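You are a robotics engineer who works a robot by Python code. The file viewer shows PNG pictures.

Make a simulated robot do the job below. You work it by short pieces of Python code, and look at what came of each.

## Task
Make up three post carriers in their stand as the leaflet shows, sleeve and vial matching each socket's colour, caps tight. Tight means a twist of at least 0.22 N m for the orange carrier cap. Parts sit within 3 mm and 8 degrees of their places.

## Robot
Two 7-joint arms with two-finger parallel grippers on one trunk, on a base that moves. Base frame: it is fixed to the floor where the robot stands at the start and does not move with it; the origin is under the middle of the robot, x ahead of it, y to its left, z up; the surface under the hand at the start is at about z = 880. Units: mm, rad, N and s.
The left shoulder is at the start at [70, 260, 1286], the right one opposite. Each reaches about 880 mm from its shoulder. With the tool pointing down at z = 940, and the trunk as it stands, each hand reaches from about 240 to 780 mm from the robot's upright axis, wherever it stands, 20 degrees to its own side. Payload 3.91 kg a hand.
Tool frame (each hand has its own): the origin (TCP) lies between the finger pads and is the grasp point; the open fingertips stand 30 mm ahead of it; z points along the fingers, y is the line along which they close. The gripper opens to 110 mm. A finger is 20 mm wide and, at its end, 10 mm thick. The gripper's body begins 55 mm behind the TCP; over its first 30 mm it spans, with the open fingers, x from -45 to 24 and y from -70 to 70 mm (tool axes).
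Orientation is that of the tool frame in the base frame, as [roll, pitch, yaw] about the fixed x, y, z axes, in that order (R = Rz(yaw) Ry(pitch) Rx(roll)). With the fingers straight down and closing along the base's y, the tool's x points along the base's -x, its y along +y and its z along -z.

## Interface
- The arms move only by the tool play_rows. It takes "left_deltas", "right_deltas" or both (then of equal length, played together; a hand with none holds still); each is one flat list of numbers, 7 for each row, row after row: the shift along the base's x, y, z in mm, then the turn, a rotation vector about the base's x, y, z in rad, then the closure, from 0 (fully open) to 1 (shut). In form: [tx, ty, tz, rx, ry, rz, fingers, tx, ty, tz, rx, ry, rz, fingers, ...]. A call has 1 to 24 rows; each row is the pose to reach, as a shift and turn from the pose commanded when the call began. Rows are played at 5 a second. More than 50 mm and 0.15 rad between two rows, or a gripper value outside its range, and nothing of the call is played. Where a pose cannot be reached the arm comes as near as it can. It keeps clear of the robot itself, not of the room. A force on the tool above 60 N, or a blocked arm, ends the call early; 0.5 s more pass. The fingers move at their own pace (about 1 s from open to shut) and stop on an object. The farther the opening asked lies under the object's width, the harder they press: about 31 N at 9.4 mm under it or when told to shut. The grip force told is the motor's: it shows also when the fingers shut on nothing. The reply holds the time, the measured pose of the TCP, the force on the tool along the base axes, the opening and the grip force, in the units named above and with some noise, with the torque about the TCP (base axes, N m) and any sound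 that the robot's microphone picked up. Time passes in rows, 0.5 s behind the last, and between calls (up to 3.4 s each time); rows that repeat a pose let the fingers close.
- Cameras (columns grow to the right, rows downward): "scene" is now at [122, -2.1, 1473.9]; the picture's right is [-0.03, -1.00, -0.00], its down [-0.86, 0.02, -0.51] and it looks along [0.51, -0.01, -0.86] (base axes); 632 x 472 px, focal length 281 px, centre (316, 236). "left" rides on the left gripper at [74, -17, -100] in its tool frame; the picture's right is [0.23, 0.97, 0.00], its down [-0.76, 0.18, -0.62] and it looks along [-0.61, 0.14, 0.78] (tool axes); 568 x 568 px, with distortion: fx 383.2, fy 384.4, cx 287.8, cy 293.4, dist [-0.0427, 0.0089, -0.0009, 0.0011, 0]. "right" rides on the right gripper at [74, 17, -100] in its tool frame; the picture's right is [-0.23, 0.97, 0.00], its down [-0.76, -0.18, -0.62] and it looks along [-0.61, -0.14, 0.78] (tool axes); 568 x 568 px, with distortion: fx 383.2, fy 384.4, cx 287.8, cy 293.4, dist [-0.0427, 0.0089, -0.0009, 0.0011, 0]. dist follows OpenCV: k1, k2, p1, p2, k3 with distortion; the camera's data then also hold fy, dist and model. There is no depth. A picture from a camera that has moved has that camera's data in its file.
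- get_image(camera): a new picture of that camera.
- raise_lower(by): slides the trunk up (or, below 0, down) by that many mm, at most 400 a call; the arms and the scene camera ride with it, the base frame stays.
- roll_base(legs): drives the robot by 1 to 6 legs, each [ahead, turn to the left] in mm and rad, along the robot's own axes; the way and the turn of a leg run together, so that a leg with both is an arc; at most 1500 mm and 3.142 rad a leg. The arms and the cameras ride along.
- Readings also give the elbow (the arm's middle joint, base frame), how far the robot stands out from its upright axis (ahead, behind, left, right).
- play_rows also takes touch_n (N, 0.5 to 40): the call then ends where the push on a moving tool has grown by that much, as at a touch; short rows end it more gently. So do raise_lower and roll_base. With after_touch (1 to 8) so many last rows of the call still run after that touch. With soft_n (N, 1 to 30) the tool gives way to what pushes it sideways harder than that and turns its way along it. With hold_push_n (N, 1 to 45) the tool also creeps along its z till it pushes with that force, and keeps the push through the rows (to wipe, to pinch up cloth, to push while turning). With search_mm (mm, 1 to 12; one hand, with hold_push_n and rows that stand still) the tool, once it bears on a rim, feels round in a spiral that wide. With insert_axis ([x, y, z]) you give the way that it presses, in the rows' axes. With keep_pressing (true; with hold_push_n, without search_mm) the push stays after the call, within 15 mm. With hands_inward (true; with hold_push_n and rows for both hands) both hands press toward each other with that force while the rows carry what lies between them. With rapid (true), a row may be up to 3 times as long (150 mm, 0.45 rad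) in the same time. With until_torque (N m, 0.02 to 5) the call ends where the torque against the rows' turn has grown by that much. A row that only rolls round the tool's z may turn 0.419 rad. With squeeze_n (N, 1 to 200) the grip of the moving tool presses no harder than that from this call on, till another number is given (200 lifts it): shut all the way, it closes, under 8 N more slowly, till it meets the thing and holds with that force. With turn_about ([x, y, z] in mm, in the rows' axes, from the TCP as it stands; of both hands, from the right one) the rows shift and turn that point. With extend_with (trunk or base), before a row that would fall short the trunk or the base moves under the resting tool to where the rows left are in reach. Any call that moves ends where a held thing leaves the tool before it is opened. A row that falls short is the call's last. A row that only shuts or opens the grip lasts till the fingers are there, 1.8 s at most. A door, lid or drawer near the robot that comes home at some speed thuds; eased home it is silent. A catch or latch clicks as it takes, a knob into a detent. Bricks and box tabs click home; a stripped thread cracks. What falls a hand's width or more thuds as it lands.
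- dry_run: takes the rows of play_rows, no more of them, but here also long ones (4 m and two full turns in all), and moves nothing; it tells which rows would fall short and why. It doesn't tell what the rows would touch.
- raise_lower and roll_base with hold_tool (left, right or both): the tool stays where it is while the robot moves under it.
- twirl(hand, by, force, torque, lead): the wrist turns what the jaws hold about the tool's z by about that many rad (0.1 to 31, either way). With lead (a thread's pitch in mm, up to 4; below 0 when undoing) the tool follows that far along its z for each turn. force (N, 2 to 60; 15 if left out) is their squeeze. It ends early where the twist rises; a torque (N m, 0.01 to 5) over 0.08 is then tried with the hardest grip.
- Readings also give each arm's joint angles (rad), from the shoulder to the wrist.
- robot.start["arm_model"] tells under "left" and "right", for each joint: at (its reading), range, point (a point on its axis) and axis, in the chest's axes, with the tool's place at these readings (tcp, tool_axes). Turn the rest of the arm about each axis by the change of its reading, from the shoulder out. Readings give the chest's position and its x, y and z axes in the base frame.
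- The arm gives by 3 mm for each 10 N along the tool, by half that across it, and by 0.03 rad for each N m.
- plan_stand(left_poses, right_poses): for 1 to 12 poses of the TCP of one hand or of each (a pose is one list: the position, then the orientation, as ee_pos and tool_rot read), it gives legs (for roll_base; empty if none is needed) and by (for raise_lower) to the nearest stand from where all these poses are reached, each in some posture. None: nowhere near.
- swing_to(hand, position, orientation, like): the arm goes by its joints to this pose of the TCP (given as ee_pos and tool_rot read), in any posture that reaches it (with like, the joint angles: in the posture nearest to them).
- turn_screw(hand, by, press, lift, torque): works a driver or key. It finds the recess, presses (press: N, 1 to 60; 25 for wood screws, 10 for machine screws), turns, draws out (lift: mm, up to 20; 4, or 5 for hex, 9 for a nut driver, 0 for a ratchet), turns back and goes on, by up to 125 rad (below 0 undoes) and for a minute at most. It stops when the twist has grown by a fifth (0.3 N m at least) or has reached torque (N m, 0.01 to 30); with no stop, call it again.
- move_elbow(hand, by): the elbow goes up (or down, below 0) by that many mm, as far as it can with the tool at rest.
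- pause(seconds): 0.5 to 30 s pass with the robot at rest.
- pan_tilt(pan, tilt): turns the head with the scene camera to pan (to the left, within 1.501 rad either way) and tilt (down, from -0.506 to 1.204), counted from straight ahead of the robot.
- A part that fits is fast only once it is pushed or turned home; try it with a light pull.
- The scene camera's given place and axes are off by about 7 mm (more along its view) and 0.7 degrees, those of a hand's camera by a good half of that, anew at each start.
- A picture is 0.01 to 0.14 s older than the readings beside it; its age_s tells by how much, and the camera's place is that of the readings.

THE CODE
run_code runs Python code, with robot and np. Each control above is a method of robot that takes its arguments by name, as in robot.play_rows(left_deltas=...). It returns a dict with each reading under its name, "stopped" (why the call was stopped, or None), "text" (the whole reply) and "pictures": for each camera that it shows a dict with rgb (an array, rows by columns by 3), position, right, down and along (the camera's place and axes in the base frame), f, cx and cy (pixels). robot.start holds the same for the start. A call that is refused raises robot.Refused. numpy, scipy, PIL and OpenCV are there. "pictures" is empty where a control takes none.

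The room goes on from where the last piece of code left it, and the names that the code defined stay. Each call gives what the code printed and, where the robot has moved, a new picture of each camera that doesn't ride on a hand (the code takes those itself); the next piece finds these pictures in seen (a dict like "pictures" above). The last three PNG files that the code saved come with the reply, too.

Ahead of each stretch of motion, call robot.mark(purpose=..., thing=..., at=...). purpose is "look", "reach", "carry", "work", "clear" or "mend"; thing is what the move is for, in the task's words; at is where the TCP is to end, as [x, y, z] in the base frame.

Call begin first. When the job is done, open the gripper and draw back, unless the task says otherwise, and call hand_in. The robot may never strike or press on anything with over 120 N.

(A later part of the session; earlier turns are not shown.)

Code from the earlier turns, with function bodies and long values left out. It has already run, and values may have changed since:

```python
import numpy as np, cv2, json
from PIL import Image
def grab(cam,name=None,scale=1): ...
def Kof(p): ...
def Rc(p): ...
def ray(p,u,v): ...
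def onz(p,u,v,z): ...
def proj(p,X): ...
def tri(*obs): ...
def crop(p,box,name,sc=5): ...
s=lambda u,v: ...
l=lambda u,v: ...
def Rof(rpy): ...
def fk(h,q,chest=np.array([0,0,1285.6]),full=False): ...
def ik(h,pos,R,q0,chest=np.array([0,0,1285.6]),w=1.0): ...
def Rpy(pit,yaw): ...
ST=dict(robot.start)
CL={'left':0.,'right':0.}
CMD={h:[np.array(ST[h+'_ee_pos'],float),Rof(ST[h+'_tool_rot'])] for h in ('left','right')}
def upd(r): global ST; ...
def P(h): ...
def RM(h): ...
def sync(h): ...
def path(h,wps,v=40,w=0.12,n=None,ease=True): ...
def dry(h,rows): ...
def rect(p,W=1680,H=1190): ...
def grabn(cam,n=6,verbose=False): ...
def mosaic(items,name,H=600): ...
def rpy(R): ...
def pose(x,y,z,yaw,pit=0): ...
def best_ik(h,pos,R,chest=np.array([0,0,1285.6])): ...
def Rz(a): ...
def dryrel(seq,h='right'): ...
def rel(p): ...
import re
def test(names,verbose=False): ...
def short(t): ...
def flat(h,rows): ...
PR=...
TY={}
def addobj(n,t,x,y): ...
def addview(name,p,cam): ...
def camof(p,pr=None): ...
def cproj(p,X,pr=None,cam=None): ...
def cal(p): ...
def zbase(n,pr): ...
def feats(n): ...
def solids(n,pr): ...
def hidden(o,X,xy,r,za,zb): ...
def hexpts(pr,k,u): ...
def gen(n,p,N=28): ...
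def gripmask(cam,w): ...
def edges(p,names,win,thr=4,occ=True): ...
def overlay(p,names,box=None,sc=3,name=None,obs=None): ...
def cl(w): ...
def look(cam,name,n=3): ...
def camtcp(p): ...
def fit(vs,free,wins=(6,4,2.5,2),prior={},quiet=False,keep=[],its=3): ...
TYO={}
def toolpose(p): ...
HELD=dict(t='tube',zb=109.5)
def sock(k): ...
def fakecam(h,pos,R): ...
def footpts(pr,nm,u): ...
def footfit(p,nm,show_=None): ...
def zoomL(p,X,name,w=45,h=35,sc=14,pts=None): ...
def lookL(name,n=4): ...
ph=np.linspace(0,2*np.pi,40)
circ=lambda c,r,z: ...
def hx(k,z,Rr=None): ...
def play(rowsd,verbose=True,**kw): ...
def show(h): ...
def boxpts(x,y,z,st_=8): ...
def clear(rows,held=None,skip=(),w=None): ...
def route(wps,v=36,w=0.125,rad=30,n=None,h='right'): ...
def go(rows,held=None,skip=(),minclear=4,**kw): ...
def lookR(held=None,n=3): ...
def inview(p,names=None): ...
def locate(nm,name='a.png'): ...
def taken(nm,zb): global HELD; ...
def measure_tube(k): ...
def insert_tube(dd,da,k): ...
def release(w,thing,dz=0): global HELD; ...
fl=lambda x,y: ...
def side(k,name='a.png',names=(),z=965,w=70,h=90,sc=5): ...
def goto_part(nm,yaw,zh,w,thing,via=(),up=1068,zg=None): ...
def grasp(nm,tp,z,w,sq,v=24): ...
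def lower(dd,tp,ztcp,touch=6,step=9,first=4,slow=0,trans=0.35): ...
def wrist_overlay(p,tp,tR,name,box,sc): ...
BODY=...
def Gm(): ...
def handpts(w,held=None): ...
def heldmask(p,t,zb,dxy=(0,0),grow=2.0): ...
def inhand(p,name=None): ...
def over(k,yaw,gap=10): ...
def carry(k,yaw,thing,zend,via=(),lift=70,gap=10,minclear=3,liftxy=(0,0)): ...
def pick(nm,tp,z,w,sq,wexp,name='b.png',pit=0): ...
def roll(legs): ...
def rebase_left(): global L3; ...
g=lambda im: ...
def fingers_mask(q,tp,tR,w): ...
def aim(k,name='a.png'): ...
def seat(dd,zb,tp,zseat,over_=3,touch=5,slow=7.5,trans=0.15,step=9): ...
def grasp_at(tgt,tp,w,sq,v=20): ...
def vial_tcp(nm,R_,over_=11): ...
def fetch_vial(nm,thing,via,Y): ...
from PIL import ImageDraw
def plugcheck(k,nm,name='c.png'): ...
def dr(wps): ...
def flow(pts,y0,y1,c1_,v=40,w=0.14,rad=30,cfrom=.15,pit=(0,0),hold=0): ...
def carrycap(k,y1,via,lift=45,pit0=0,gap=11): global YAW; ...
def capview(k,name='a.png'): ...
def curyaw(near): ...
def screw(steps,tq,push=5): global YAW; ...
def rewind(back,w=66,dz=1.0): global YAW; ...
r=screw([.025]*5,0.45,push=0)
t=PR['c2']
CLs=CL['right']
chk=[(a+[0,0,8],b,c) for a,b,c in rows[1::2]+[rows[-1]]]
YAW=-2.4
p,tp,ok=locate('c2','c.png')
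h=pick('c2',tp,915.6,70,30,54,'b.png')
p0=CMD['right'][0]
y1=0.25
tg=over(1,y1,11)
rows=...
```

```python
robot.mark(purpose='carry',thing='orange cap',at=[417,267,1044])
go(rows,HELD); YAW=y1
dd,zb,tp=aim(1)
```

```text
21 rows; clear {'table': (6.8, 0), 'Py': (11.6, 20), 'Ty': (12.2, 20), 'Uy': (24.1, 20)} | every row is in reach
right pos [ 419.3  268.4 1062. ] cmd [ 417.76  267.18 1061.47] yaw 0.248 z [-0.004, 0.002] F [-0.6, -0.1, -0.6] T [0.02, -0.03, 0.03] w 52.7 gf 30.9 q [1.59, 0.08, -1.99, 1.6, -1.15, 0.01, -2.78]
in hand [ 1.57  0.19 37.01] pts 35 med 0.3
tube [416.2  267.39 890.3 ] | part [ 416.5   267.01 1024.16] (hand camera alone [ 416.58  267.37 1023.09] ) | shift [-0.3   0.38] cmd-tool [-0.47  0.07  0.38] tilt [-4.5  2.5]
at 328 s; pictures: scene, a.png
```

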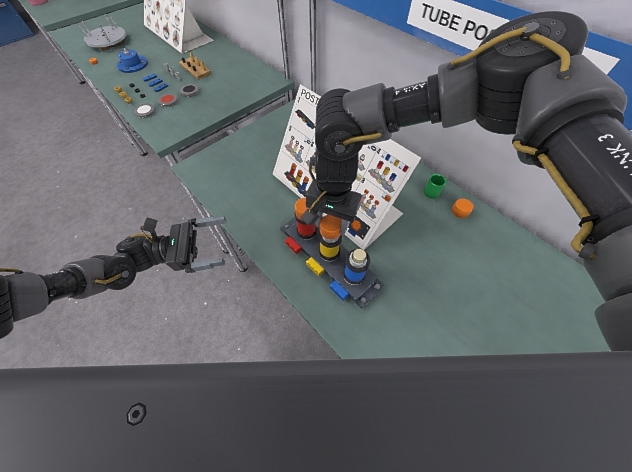

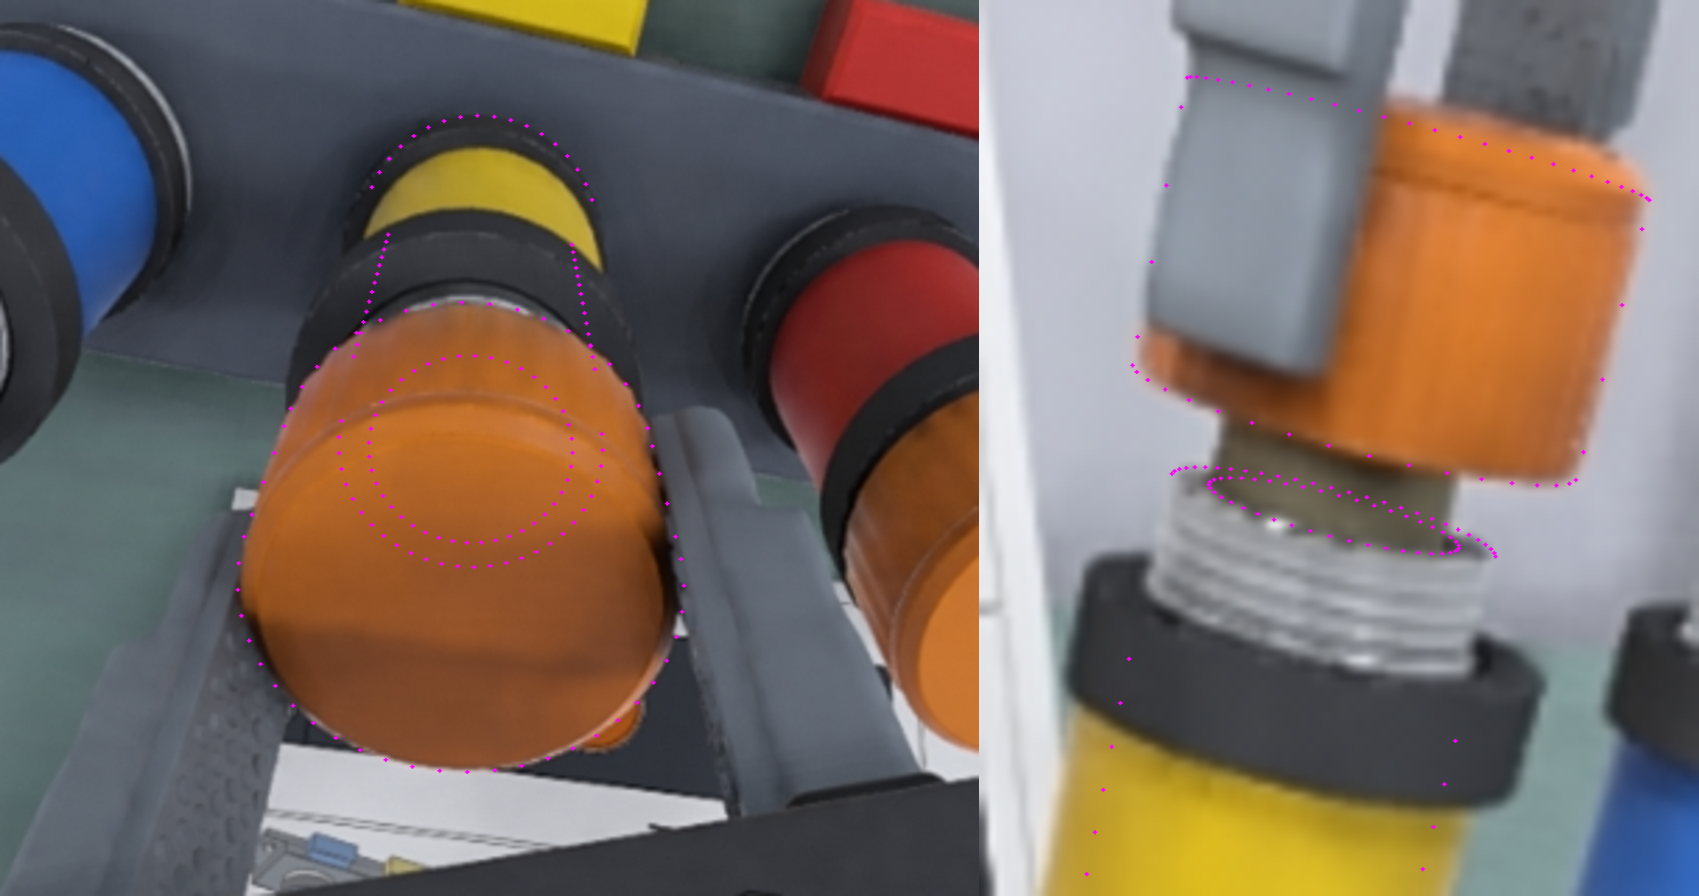

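```python
r=lower(dd,tp,1039.5,touch=5,trans=0.3,step=4.5,first=4,slow=7.5)
zb_=P('right')[2]-HELD['zb']; print('cap bottom',zb_); assert r['stopped'] and zb_<1010.5
p,q=capview(1,'b.png')
def screw(steps,tq,push=5,off=None):
    global YAW
    p0,R0=CMD['right']; a=np.cumsum(steps); z0=P('right')[2]
    m0=RM('right').copy(); kw=dict(until_torque=tq); o=np.zeros(3)
    if push: kw['hold_push_n']=push
    if off is not None: o=R0@np.r_[off,0]; kw['turn_about']=[float(x) for x in o]
    r=upd(robot.play_rows(right_deltas=[float(x) for t in a for x in (0,0,0,0,0,-t,1)],**kw))
    extra=[l_ for l_ in r['text'].split('\n') if not re.match(r'(clock|left_|right_|left joints|right joints|trunk travel|robot x|stands out|chest|head pan)',l_)]
    print('>>',' | '.join(extra))
    d=RM('right')@m0.T; turned=(-np.arctan2(d[1,0],d[0,0])+0.15)%(2*np.pi)-0.15
    YAW=YAW-(turned if r['stopped'] else a[-1]); R1=Rpy(0,YAW)
    CMD['right']=[np.r_[(p0+o-R1@R0.T@o)[:2],P('right')[2]],R1]
    if r['stopped']: sync('right')
    print('turned %.3f of %.3f, dz %.2f, yaw %.3f'%(turned,a[-1],P('right')[2]-z0,YAW)); show('right'); return r
robot.mark(purpose='work',thing='orange cap',at=[417,267,1038])
st=[.12,.25]+[.36]*12+[.25,.1]
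try: r=screw(st,0.15,off=np.array([1.2,0]))
except robot.Refused as e:
    print('refused',e); r=screw(st,0.15)
p,q=capview(1)
```

```text
>> stopped in row 7 (right hand): the force on the tool changed by as much as was asked; the commanded pose now lies on the row's line, as far along as the tool got
right pos [ 418.9  266.9 1044.4] cmd [ 417.94  267.5  1044.38] yaw 0.245 z [-0.001, 0.003] F [1.2, -0.3, 0.7] T [0.06, -0.08, 0.0] w 52.7 gf 30.8 q [1.56, 0.07, -2.01, 1.57, -1.13, -0.01, -2.79]
cap bottom 1007.3929669324846
>> 
turned 5.044 of 5.040, dz -2.00, yaw -4.790
right pos [ 417.   269.3 1042.4] cmd [ 416.87  268.4  1042.4 ] yaw 1.484 z [0.005, 0.003] F [1.2, -0.3, 2.8] T [0.02, -0.09, 0.03] w 52.7 gf 30.8 q [1.33, 0.11, -1.61, 1.49, -1.48, -0.24, 2.12]
at 334 s; pictures: scene, b.png, a.png
```

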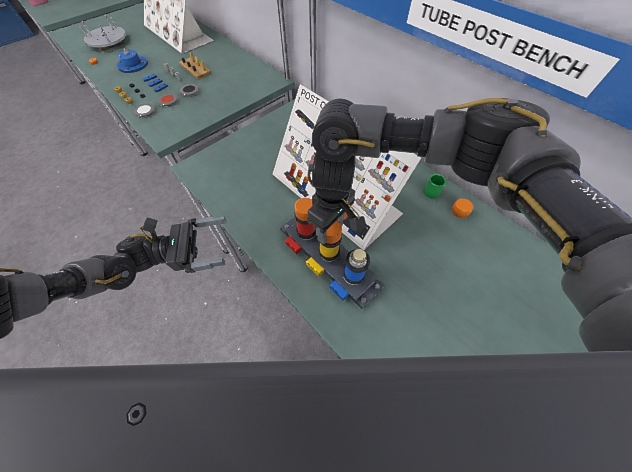

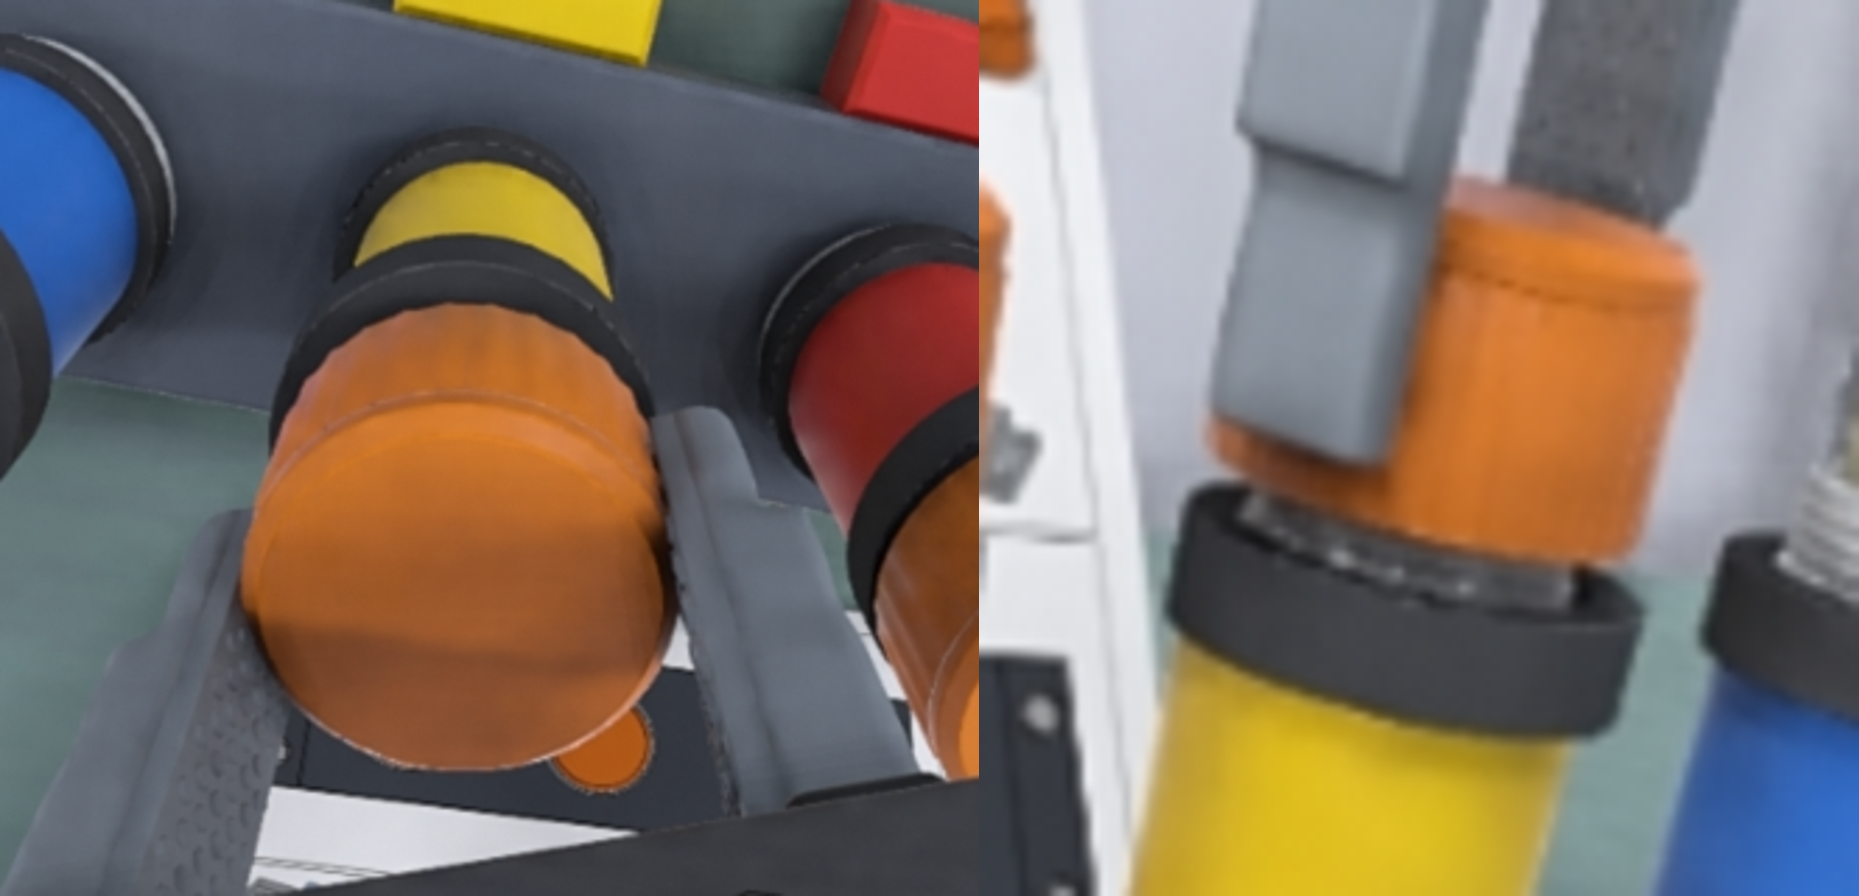

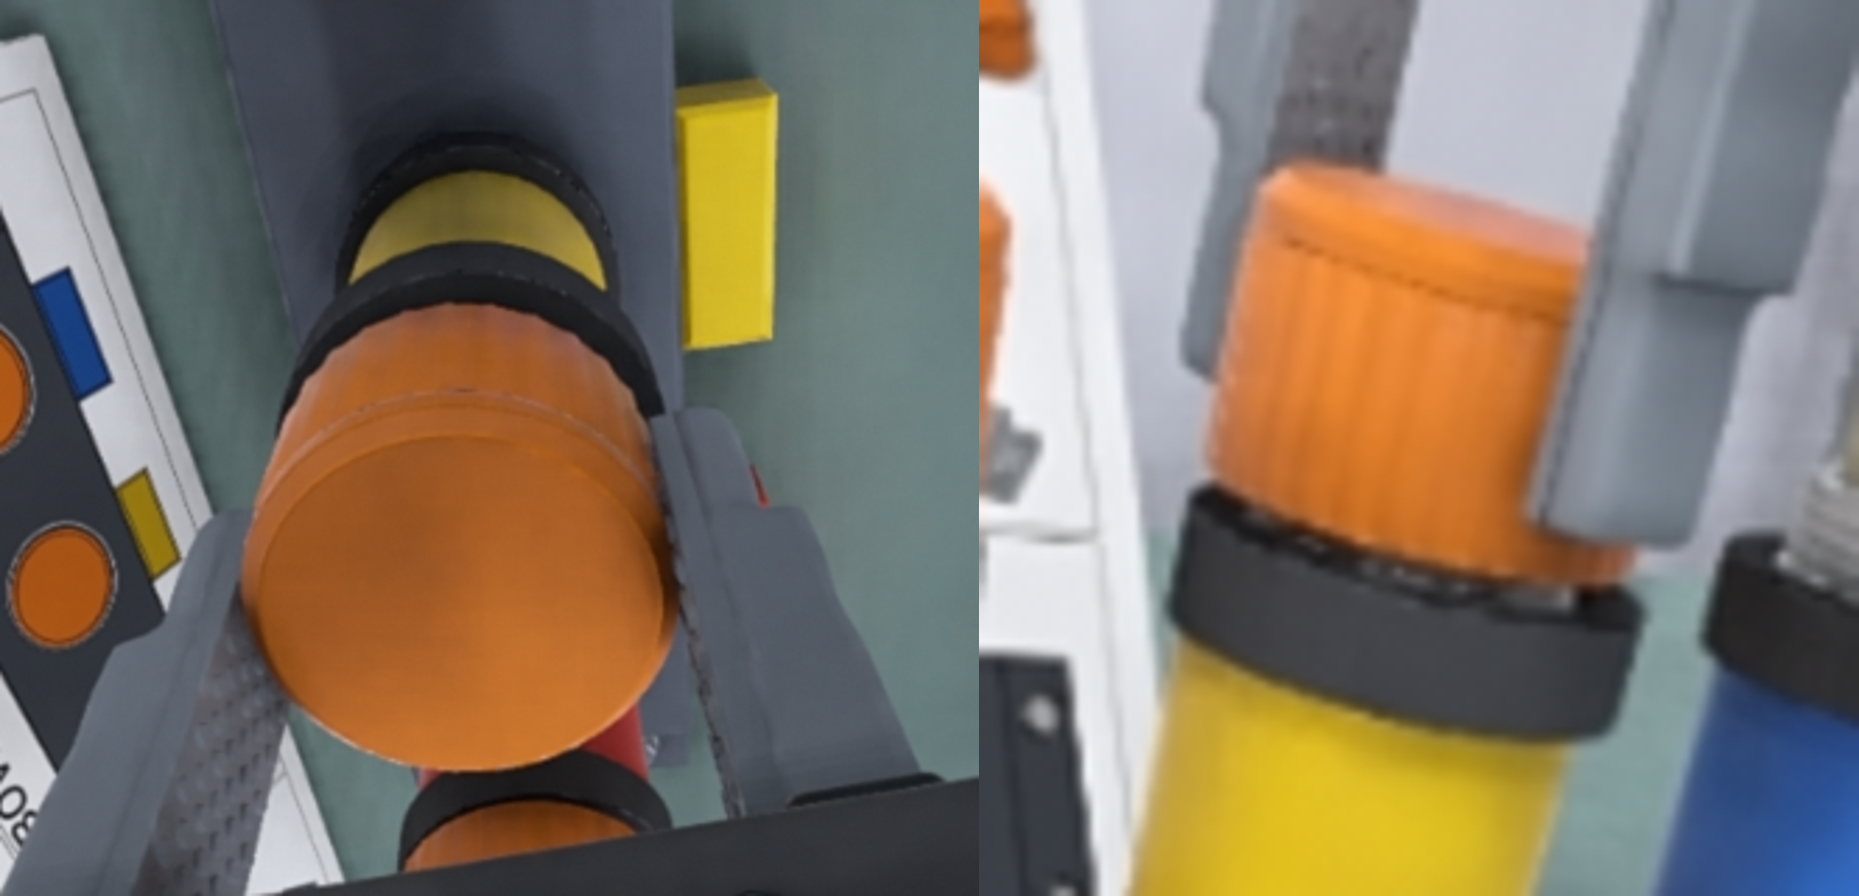

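```python
def rewind(back,w=66,dz=0.,dxy=(0,0)):
    global YAW
    n=int(np.ceil(back/0.41)); a=np.linspace(0,back,n+1)[1:]; s=[dxy[0],dxy[1],dz]
    d=[0,0,0,0,0,0,cl(w)]
    for t in a: d+=[*s,0,0,t,cl(w)]
    d+=[*s,0,0,back,1]
    try: r=upd(robot.play_rows(right_deltas=[float(x) for x in d],squeeze_n=30))
    except robot.Refused as e:
        print('refused',e); d[:3]=s; r=upd(robot.play_rows(right_deltas=[float(x) for x in d],squeeze_n=30))
    YAW+=back; CMD['right']=[np.r_[CMD['right'][0][:2]+dxy,P('right')[2]],Rpy(0,YAW)]; CL['right']=1; show('right')
    assert not r['stopped'] and abs(r['right_width']-52.8)<1.5; return r
o=(CMD['right'][1]@np.r_[1.2,0,0])[:2]
rewind(4.3,dz=-0.5,dxy=o)
r=screw([.12,.25]+[.358]*10+[.25,.1],0.15)
p,q=capview(1)
```

```text
right pos [ 416.   268.6 1039.4] cmd [ 416.78  267.2  1039.4 ] yaw -0.489 z [0.006, -0.0] F [0.2, -0.2, 0.6] T [-0.01, 0.03, -0.01] w 52.8 gf 31.0 q [1.7, -0.02, -2.26, 1.61, -0.87, 0.09, -1.93]
>> 
turned 4.309 of 4.300, dz -3.00, yaw -4.790
right pos [ 416.5  266.7 1036.4] cmd [ 416.78  267.2  1036.4 ] yaw 1.486 z [0.007, -0.001] F [3.1, 0.0, 3.4] T [0.05, -0.24, 0.04] w 52.8 gf 30.5 q [1.32, 0.11, -1.61, 1.49, -1.48, -0.25, 2.12]
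at 342 s; pictures: scene, a.png
```

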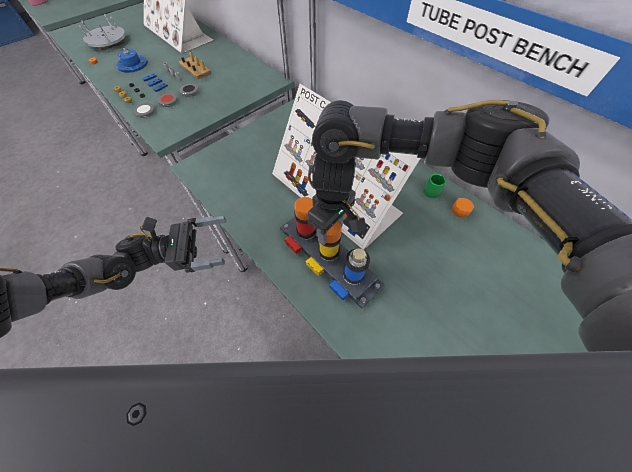

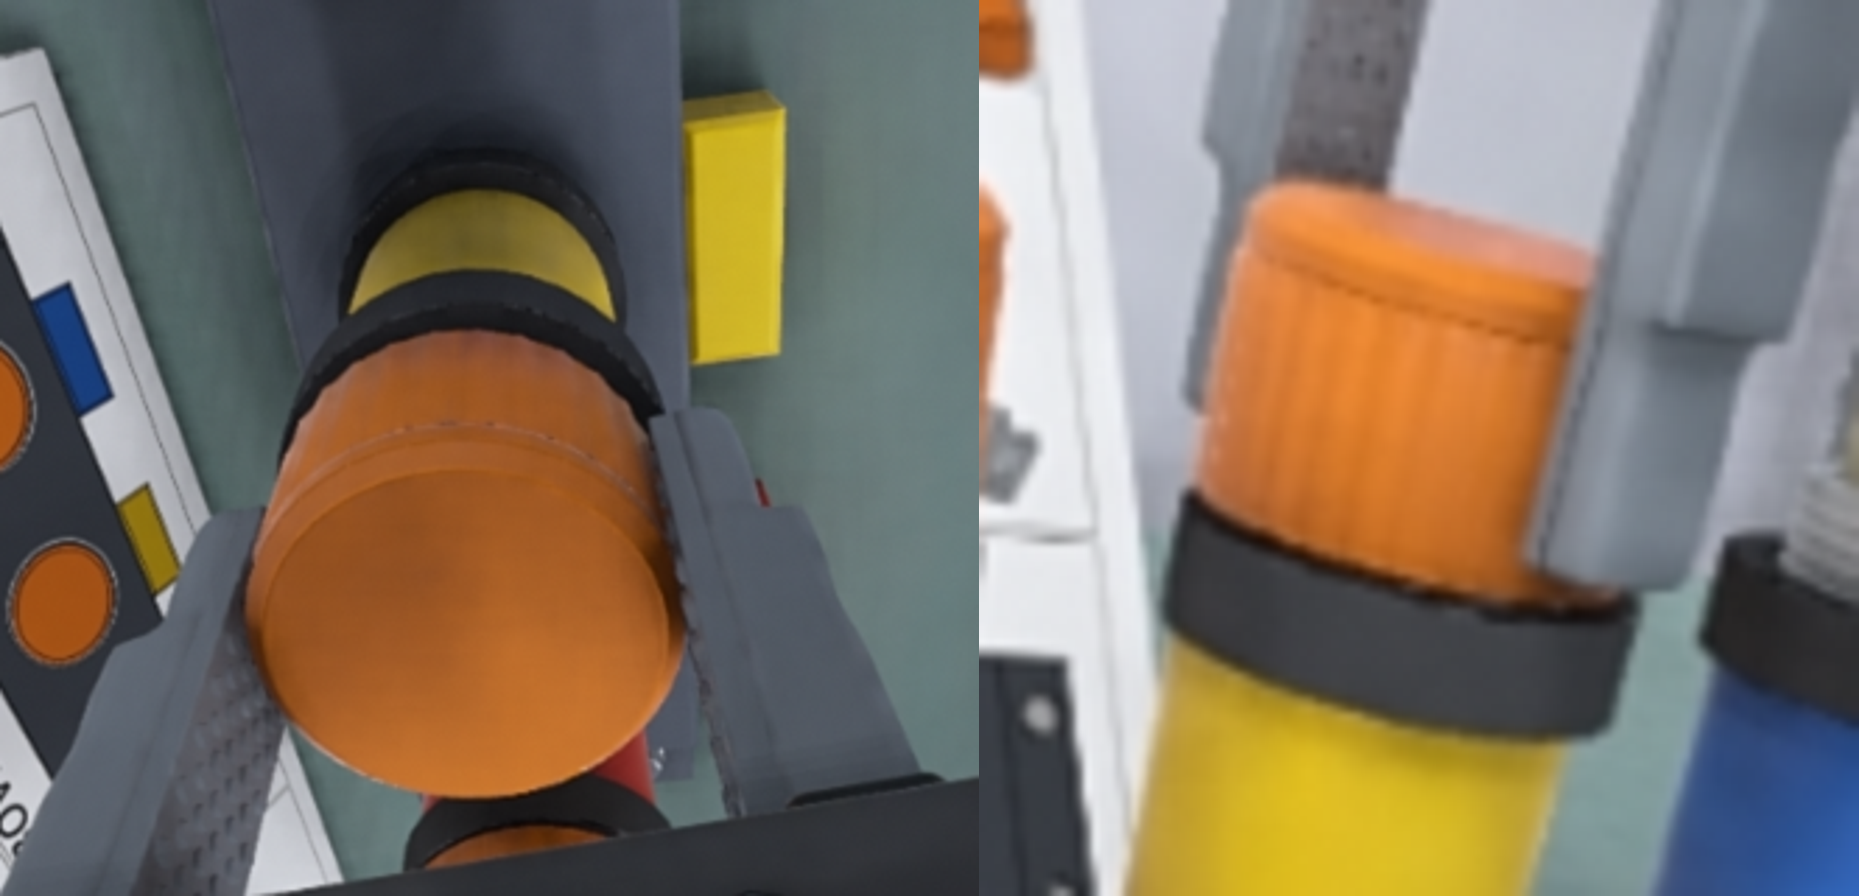

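```python
rewind(3.68,dz=2.5,dxy=np.array([1.0,0]))
r=screw([.12,.25]+[.36]*5+[.28,.18,.12]+[.08]*2+[.06]*12,0.33)
p,q=capview(1)
```

```text
refused row 2 steps farther than a row can; nothing moved
right pos [ 417.6  268.1 1037.9] cmd [ 417.78  267.2  1037.9 ] yaw -1.113 z [0.003, -0.004] F [0.6, 2.0, -0.1] T [0.0, 0.0, 0.02] w 52.3 gf 30.9 q [1.67, -0.02, -2.25, 1.6, -0.89, 0.09, -1.33]
>> stopped in row 22 (right hand): the torque grew by the amount asked; the commanded pose is now the measured one
turned 3.397 of 3.630, dz -1.30, yaw -4.507
right pos [ 417.8  268.  1036.6] cmd [ 417.8  268.  1036.6] yaw 1.774 z [0.005, 0.003] F [0.6, 0.0, -0.1] T [0.05, 0.01, -0.04] w 52.3 gf 31.0 q [1.35, 0.11, -1.68, 1.5, -1.42, -0.22, 1.84]
at 350 s; pictures: scene, a.png
```

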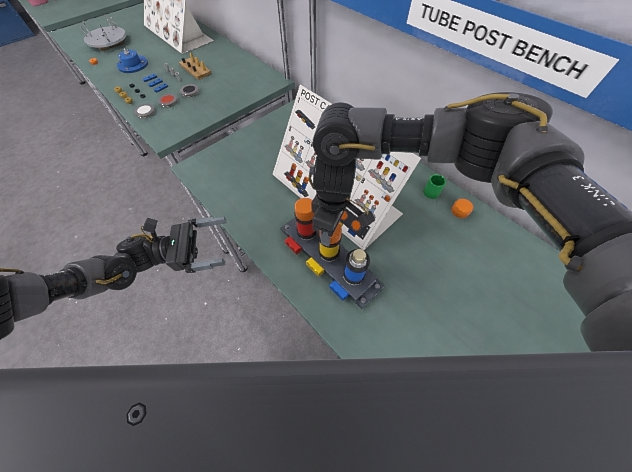

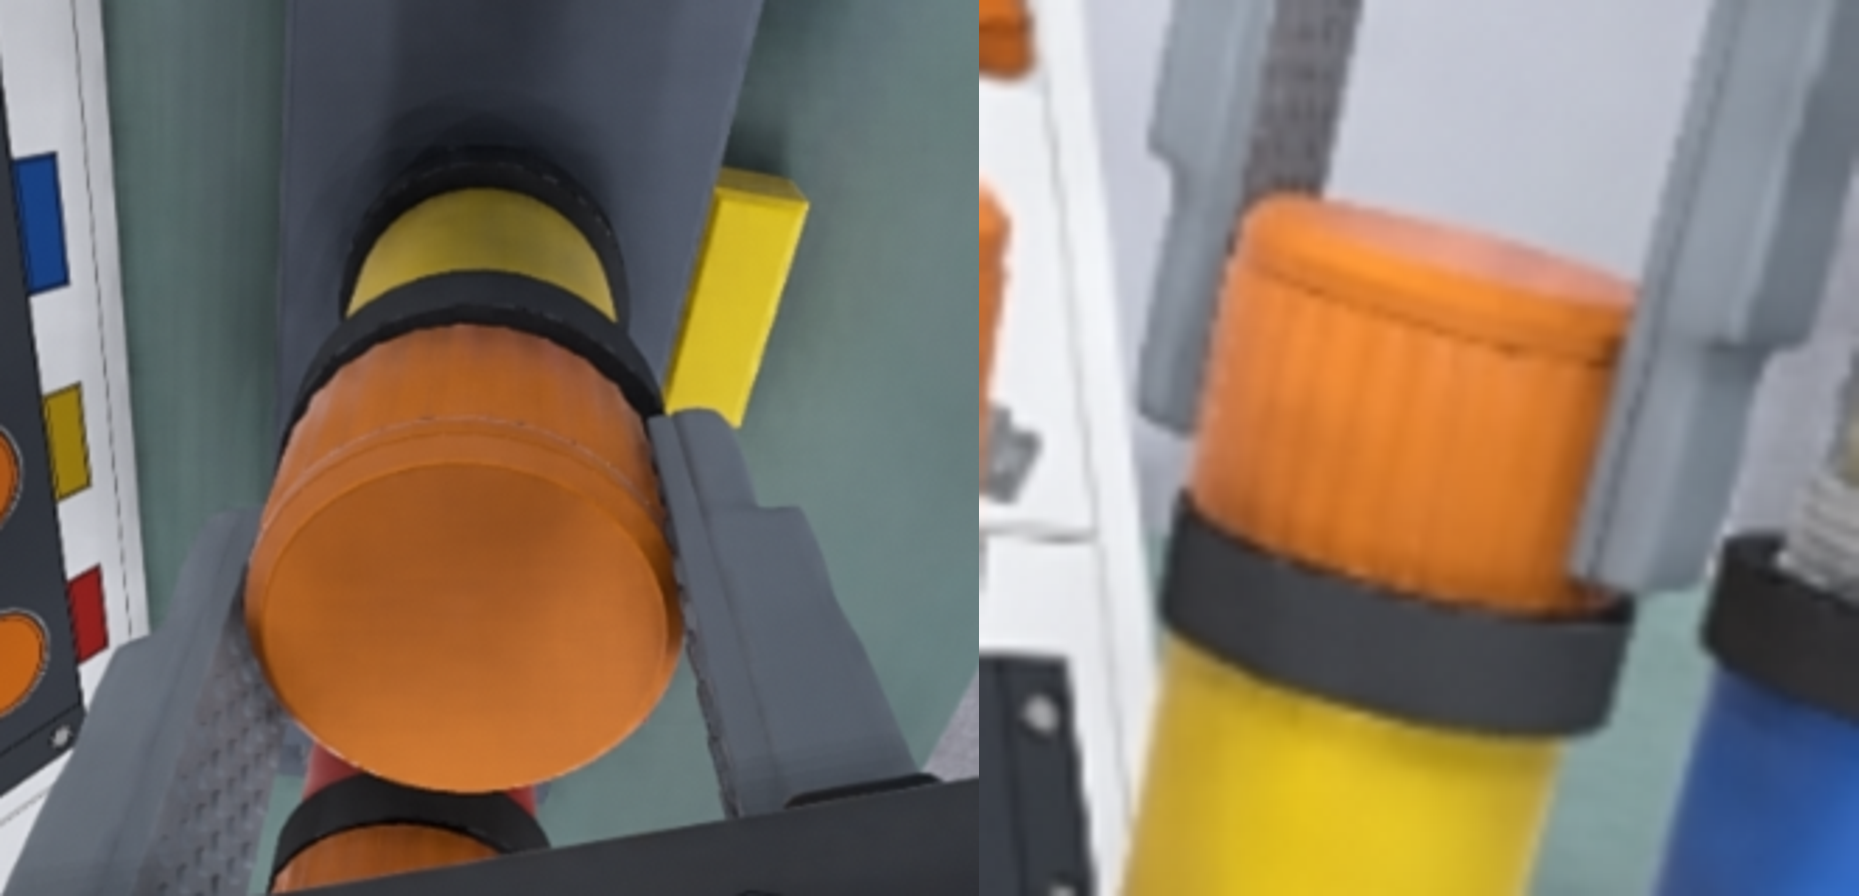

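```python
r=screw([.02]*8,0.42,push=0)
```

```text
>> stopped in row 5 (right hand): the torque grew by the amount asked; the commanded pose is now the measured one
turned 0.038 of 0.160, dz 0.00, yaw -4.545
right pos [ 418.1  268.  1036.6] cmd [ 418.1  268.  1036.6] yaw 1.736 z [0.004, 0.002] F [0.4, -0.1, 1.0] T [-0.02, 0.0, 0.0] w 52.3 gf 30.7 q [1.41, 0.1, -1.77, 1.52, -1.35, -0.15, 1.91]
at 352 s; pictures: scene
```

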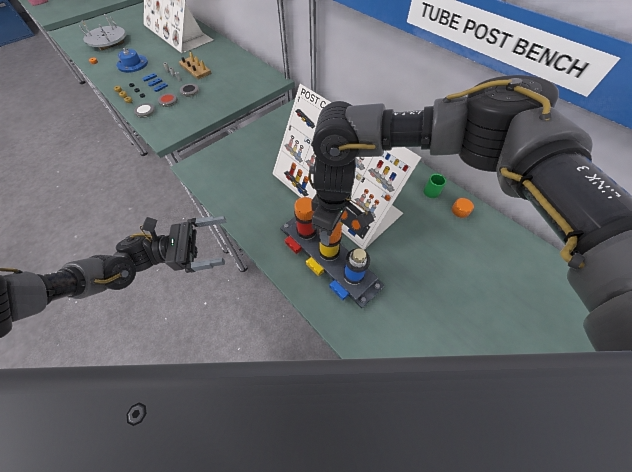

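```python
TYO['Py']=TY.pop('Py'); TY['Cy']='cap'; PR['Cy']=np.r_[PR['Ty'][:2],1000.8]
print(BODY.min(0),BODY.max(0), ST['chest position'])
t=PR['c3']; p0=CMD['right'][0]
for y1 in (-0.7,-0.9,-1.1,-1.3,-5.3,-5.6,-5.9,-6.1):
    X=np.r_[t,915]+handpts(74)@Rpy(0,y1).T; wall=((np.array([932,279])-X[:,:2])@np.array([.985,-.175])).min()
    out=[]
    for up in (0,30,60):
        rows=flow([(*p0[:2],1092),(450,130,1088),(600,45,1060),(t[0]-15,t[1],1000+up),(*t,957+up)],YAW,y1,cl(74),v=90,w=.4)
        rows+=[(np.r_[t,914+up],rows[-1][1],rows[-1][2])]
        tx=dry('right',rows); out.append('ok' if 'short' not in tx else re.search(r'row [\d, ]+\(.*?rad',tx).group(0)+' of %d'%len(rows))
    print(y1,'wall',wall.round(0),out)
```

```text
[ -74.76  -74.94 -270.  ] [100.    74.94 -55.  ] [-0.1, 4.2, 1425.1]
-0.7 wall 12.0 ['row 13 (row 13: joint 3 at its end (1 is at the shoulder); short by 32.0 mm and 0.0 rad of 13', 'ok', 'ok']
-0.9 wall 11.0 ['row 13 (row 13: joint 3 at its end (1 is at the shoulder); short by 33.0 mm and 0.0 rad of 13', 'ok', 'ok']
-1.1 wall 12.0 ['row 12 (row 12: joint 3 at its end (1 is at the shoulder); short by 31.0 mm and 0.0 rad of 12', 'ok', 'ok']
-1.3 wall 10.0 ['row 12 (row 12: joint 3 at its end (1 is at the shoulder); short by 31.0 mm and 0.0 rad of 12', 'ok', 'ok']
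-5.3 wall 10.0 ['row 11 (row 11: joint 3 at its end (1 is at the shoulder); short by 38.0 mm and 0.0 rad of 11', 'row 11 (row 11: joint 3 at its end (1 is at the shoulder); short by 6.0 mm and 0.0 rad of 11', 'ok']
-5.6 wall 11.0 ['row 11 (row 11: joint 3 at its end (1 is at the shoulder); short by 36.0 mm and 0.0 rad of 11', 'row 11 (row 11: joint 3 at its end (1 is at the shoulder); short by 7.0 mm and 0.0 rad of 11', 'ok']
-5.9 wall 11.0 ['row 11 (row 11: joint 3 at its end (1 is at the shoulder); short by 38.0 mm and 0.0 rad of 11', 'row 11 (row 11: joint 3 at its end (1 is at the shoulder); short by 6.0 mm and 0.0 rad of 11', 'ok']
-6.1 wall 12.0 ['row 11 (row 11: joint 3 at its end (1 is at the shoulder); short by 37.0 mm and 0.0 rad of 11', 'ok', 'ok']
at 352 s; pictures: scene
```

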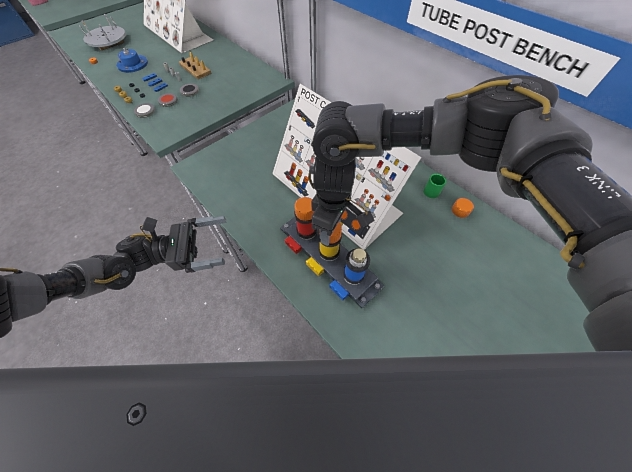

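```python
s=look('scene','S_last')
fit([(s,[n for n in TY if n in('slg','c3','Cr','Sr','Sb','Sy','Lb','Lr','Ub')])],['v_'+s['name']],wins=(3,2),quiet=True)
sc=5; box=(400,130,600,290)
im=Image.fromarray(s['rgb']).crop(box).resize((200*sc,160*sc),Image.BICUBIC); d=ImageDraw.Draw(im)
ys=np.linspace(-300,200,26)
for off,c in ((0,'red'),(-20,'yellow')):
    for u in cproj(s,np.c_[882.5+0.184*ys+off,ys,np.full(26,880)]):
        x,y=(u[0]+.5-box[0])*sc,(u[1]+.5-box[1])*sc; d.ellipse((x-2,y-2,x+2,y+2),fill=c)
for u in cproj(s,np.c_[t[0]+27.5*np.cos(ph),t[1]+27.5*np.sin(ph),np.full(40,910)]):
    x,y=(u[0]+.5-box[0])*sc,(u[1]+.5-box[1])*sc; d.ellipse((x-1,y-1,x+1,y+1),fill='cyan')
im.save('a.png')
tb=PR['Tb'][:2]; up=45
r1=flow([(*p0[:2],1092),(450,130,1088),(600,45,1060),(t[0]-15,t[1],1000+up),(*t,914+up)],YAW,-0.7,cl(74),v=140,w=.7)
rows=r1+[(np.r_[t,980+up],Rpy(0,-0.7),1),(np.array([620,40,1050+up]),Rpy(0,-0.4),1),(np.array([470,110,1098+up]),Rpy(0,0.1),1),(np.r_[tb,1090+up],Rpy(0,.4),1),(np.r_[tb,1044+up],Rpy(0,.4),1)]+[(np.r_[tb,1038+up],Rpy(0,y),1) for y in np.linspace(.4,-4.6,7)[1:]]
print(len(rows),dry('right',rows))
```

```text
19 every row is in reach
at 352 s; pictures: scene, a.png
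```

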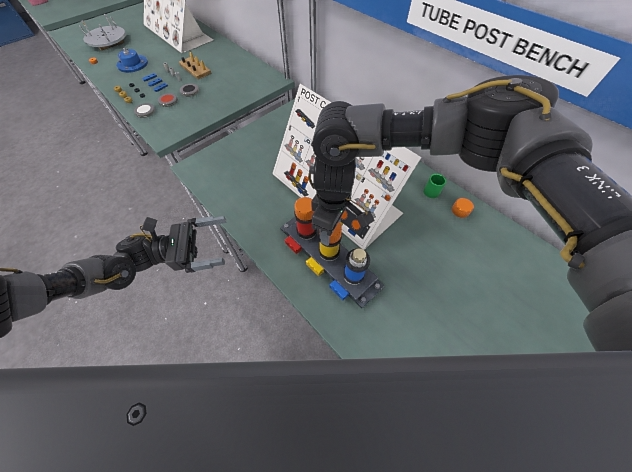

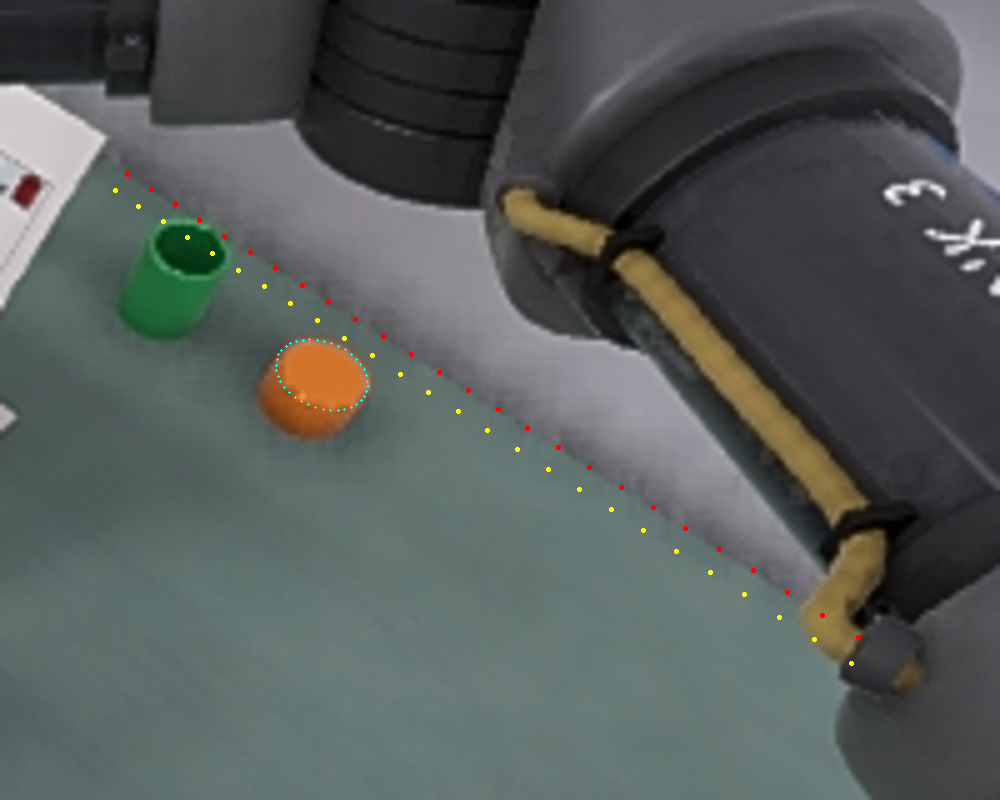

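```python
CLs=CL['right']; CL['right']=cl(72)
y1=-0.68; th=t+np.array([-9,5])
rows=flow([(*p0[:2],1094),(445,120,1092),(600,10,1060),(th[0]-25,th[1]-4,1020),(*th,1003)],YAW,y1,cl(74),v=40,w=.2)
print(len(rows),clear(rows),dry('right',rows)); CL['right']=CLs
c=clear(rows,w=74); assert len(rows)<=24 and 'short' not in dry('right',rows) and c.get('leaflet',(99,))[0]>20 and c.get('wall',(99,))[0]>15
release(72,'orange cap')
robot.mark(purpose='reach',thing='orange cap',at=[*PR['c3'].round().tolist(),915])
r=go(rows,rapid=True); YAW=y1
assert not r['stopped']
p=lookR(); Image.fromarray(p['rgb']).resize((1000,1000)).save('a.png')
```

```text
22 {'Cy': (6.5, 0), 'Ty': (12.9, 0), 'Uy': (14.1, 0), 'wall': (21.3, 21)} every row is in reach
22 rows; clear {'Cy': (6.5, 0), 'Ty': (12.9, 0), 'Uy': (14.1, 0), 'wall': (21.3, 21)} | every row is in reach
right pos [ 788.5   27.1 1002.3] cmd [ 789.64   27.65 1003.  ] yaw -0.679 z [-0.005, -0.001] F [0.2, -0.1, -0.4] T [-0.01, -0.02, 0.02] w 73.5 gf 0.0 q [1.49, 0.47, -2.45, 0.71, -0.82, 0.59, -2.86]
at 357 s; pictures: scene, a.png
```

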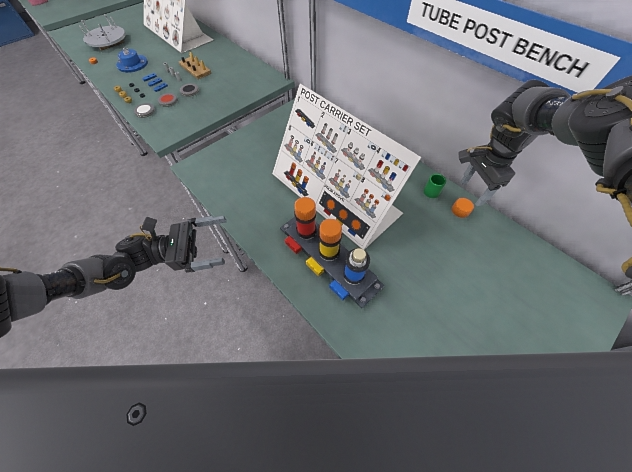

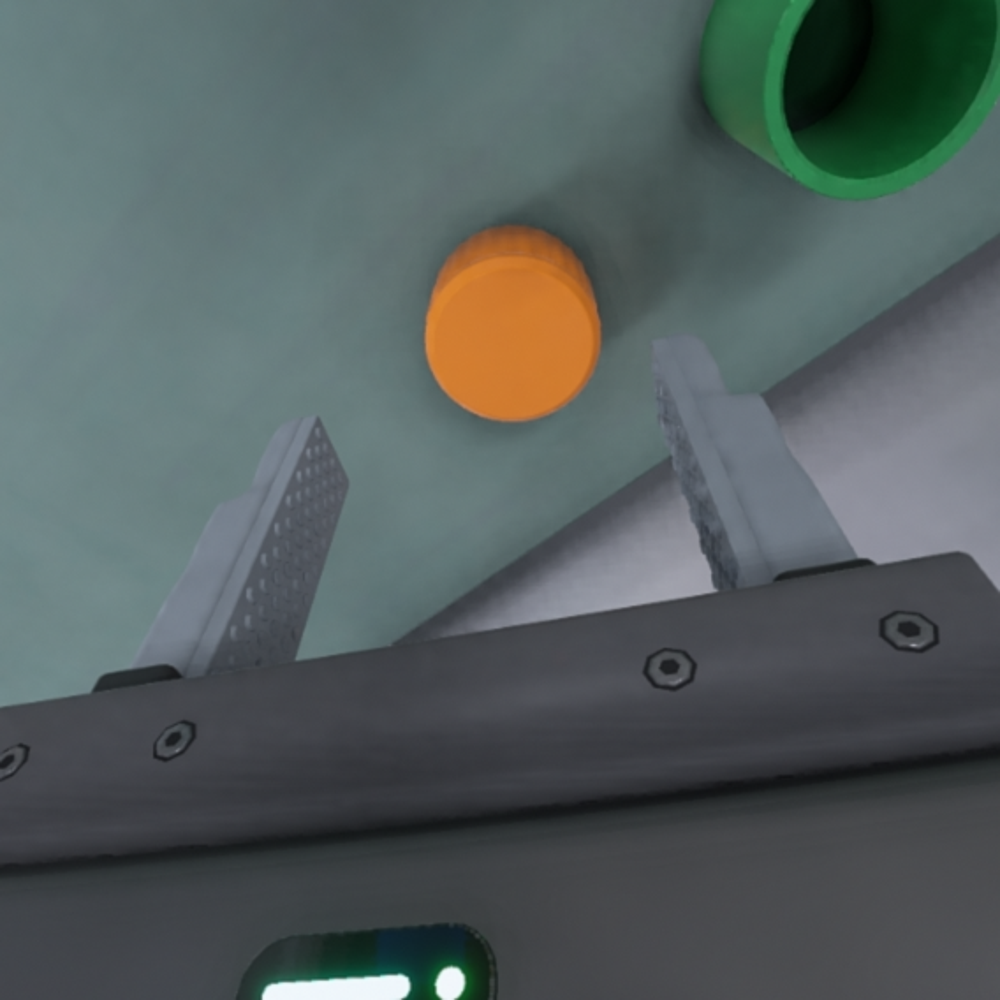

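```python
def onplane(p,uv,z=879.6):
    from scipy.optimize import least_squares
    return least_squares(lambda x:cproj(p,np.r_[x,z])[0]-uv,np.array([850.,30.])).x
for uv in ((990,245),(420,628)):
    X=onplane(p,np.array(uv)*568/1000-.2); print(X,'beyond wall line by',X[0]-(882.5+.184*X[1]))
r=upd(robot.raise_lower(by=-45)); print(r['stopped']); show('right'); print(ST['chest position'],ST['left_ee_pos'],ST['left_contact_force'])
dz=P('right')[2]-1002.3; CMD['right'][0]=CMD['right'][0]+[0,0,-45]; print(dz,CMD['right'][0])
p,tp,ok=locate('c3','c.png'); print(ok)
```

```text
[909.74 136.6 ] beyond wall line by 2.1082695415526587
[ 862.73 -131.95] beyond wall line by 4.509622333938864
None
right pos [788.6  26.7 958.1] cmd [ 789.64   27.65 1003.  ] yaw -0.681 z [-0.004, -0.0] F [0.7, 0.1, 0.3] T [0.03, 0.02, -0.02] w 73.5 gf 0.0 q [1.48, 0.47, -2.43, 0.69, -0.83, 0.59, -2.88]
[0.2, 2.7, 1383.1] [223.8, 489.6, 967.1] [0.5, 0.6, -0.5]
-44.19999999999993 [789.64  27.65 958.  ]
c3 [798.4   21.51] moved [-0.24 -1.14] edge pts 54 med 0.36 | tool [787.72  27.04 958.94] cmd-tool [ 1.92  0.61 -0.94] tilt [-5.7 -0.3]
True
at 358 s; pictures: scene, c.png
```

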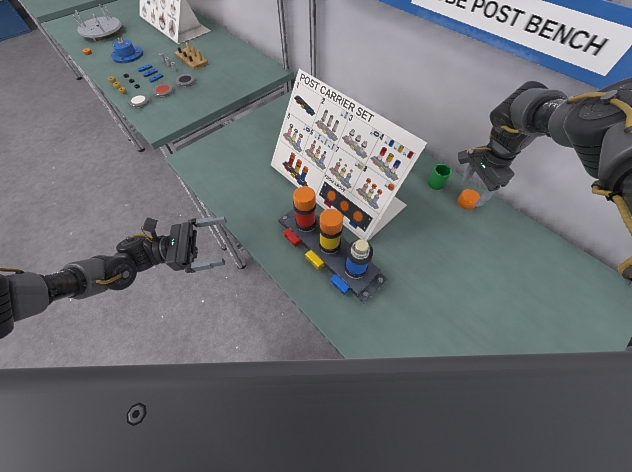

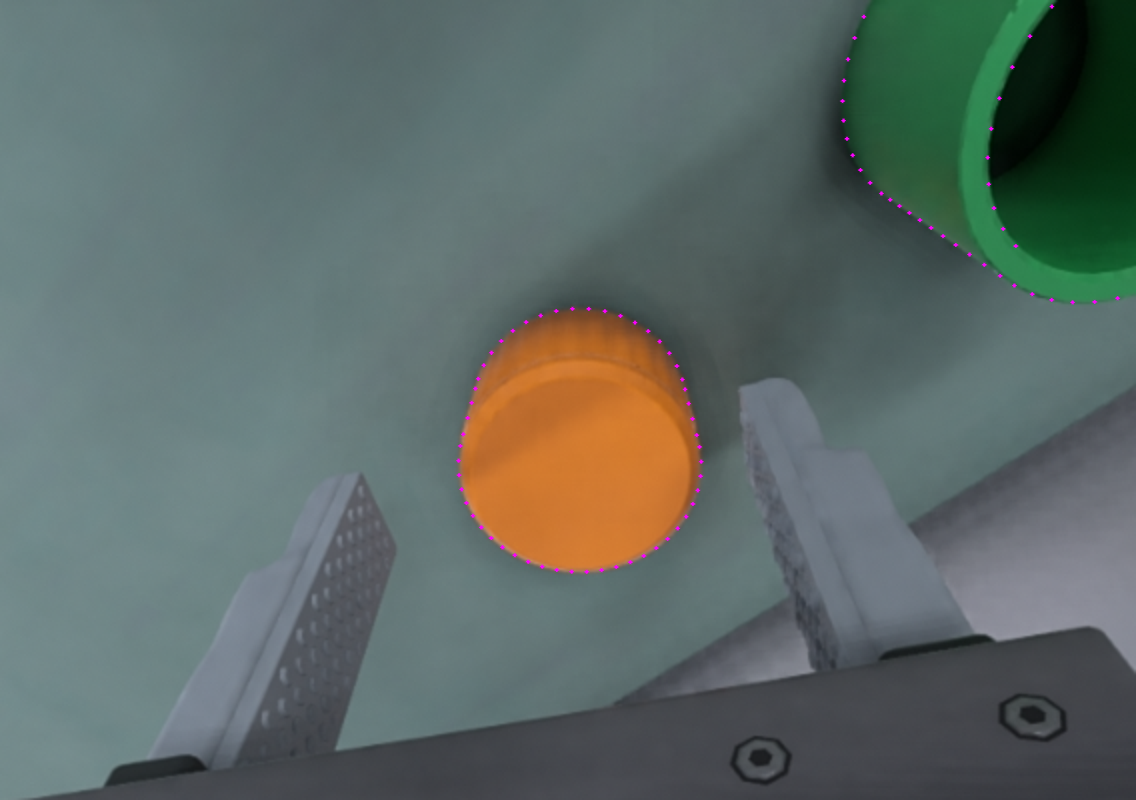

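```python
tx=dry('right',[(np.r_[PR['c3'],943],CMD['right'][1],cl(72)),(np.r_[PR['c3'],913],CMD['right'][1],cl(70))]); print(tx); assert 'short' not in tx
h=pick('c3',tp,915.6,70,30,54,'c.png'); print(h,HELD, RM('right')[:,2])
CMD['left'][0]=CMD['left'][0]+[0,0,-45]
p0=CMD['right'][0]; y1=0.45; tg=over(0,y1,11)
via=[(760,15,1000),(600,10,1060),(470,95,1098)]
back=(np.array(via[-1])-tg)[:2]; back/=np.linalg.norm(back)
rows=flow([p0+[-3,0,40],*via,tg+np.r_[back*30,38],tg+[0,0,24],tg],YAW,y1,1.,v=42,w=.148)
print(len(rows),clear(rows,HELD),dry('right',rows))
```

```text
every row is in reach
clear {'table': (5.1, 3), 'c3': (7.1, 3), 'wall': (11.2, 3)}
right pos [799.2  21.7 914.6] cmd [798.88  21.66 915.13] yaw -0.682 z [-0.001, 0.002] F [0.4, 0.1, -0.2] T [0.01, -0.02, 0.02] w 52.9 gf 31.4 q [1.32, 0.37, -2.55, 0.41, -0.7, 0.77, -2.83]
in hand [-1.12  0.02 35.61] pts 34 med 0.31
[-1.12  0.02 35.61] {'t': 'cap', 'zb': np.float64(35.613588809144616), 'nm': 'c3', 'pit': 0, 'dxy': array([-1.12,  0.02])} [-0.  0. -1.]
17 {'table': (8.5, 0), 'Pb': (10.9, 15), 'wall': (11.9, 0), 'Tb': (12.2, 16), 'Ub': (24.1, 16)} every row is in reach
at 360 s; pictures: scene, c.png
```

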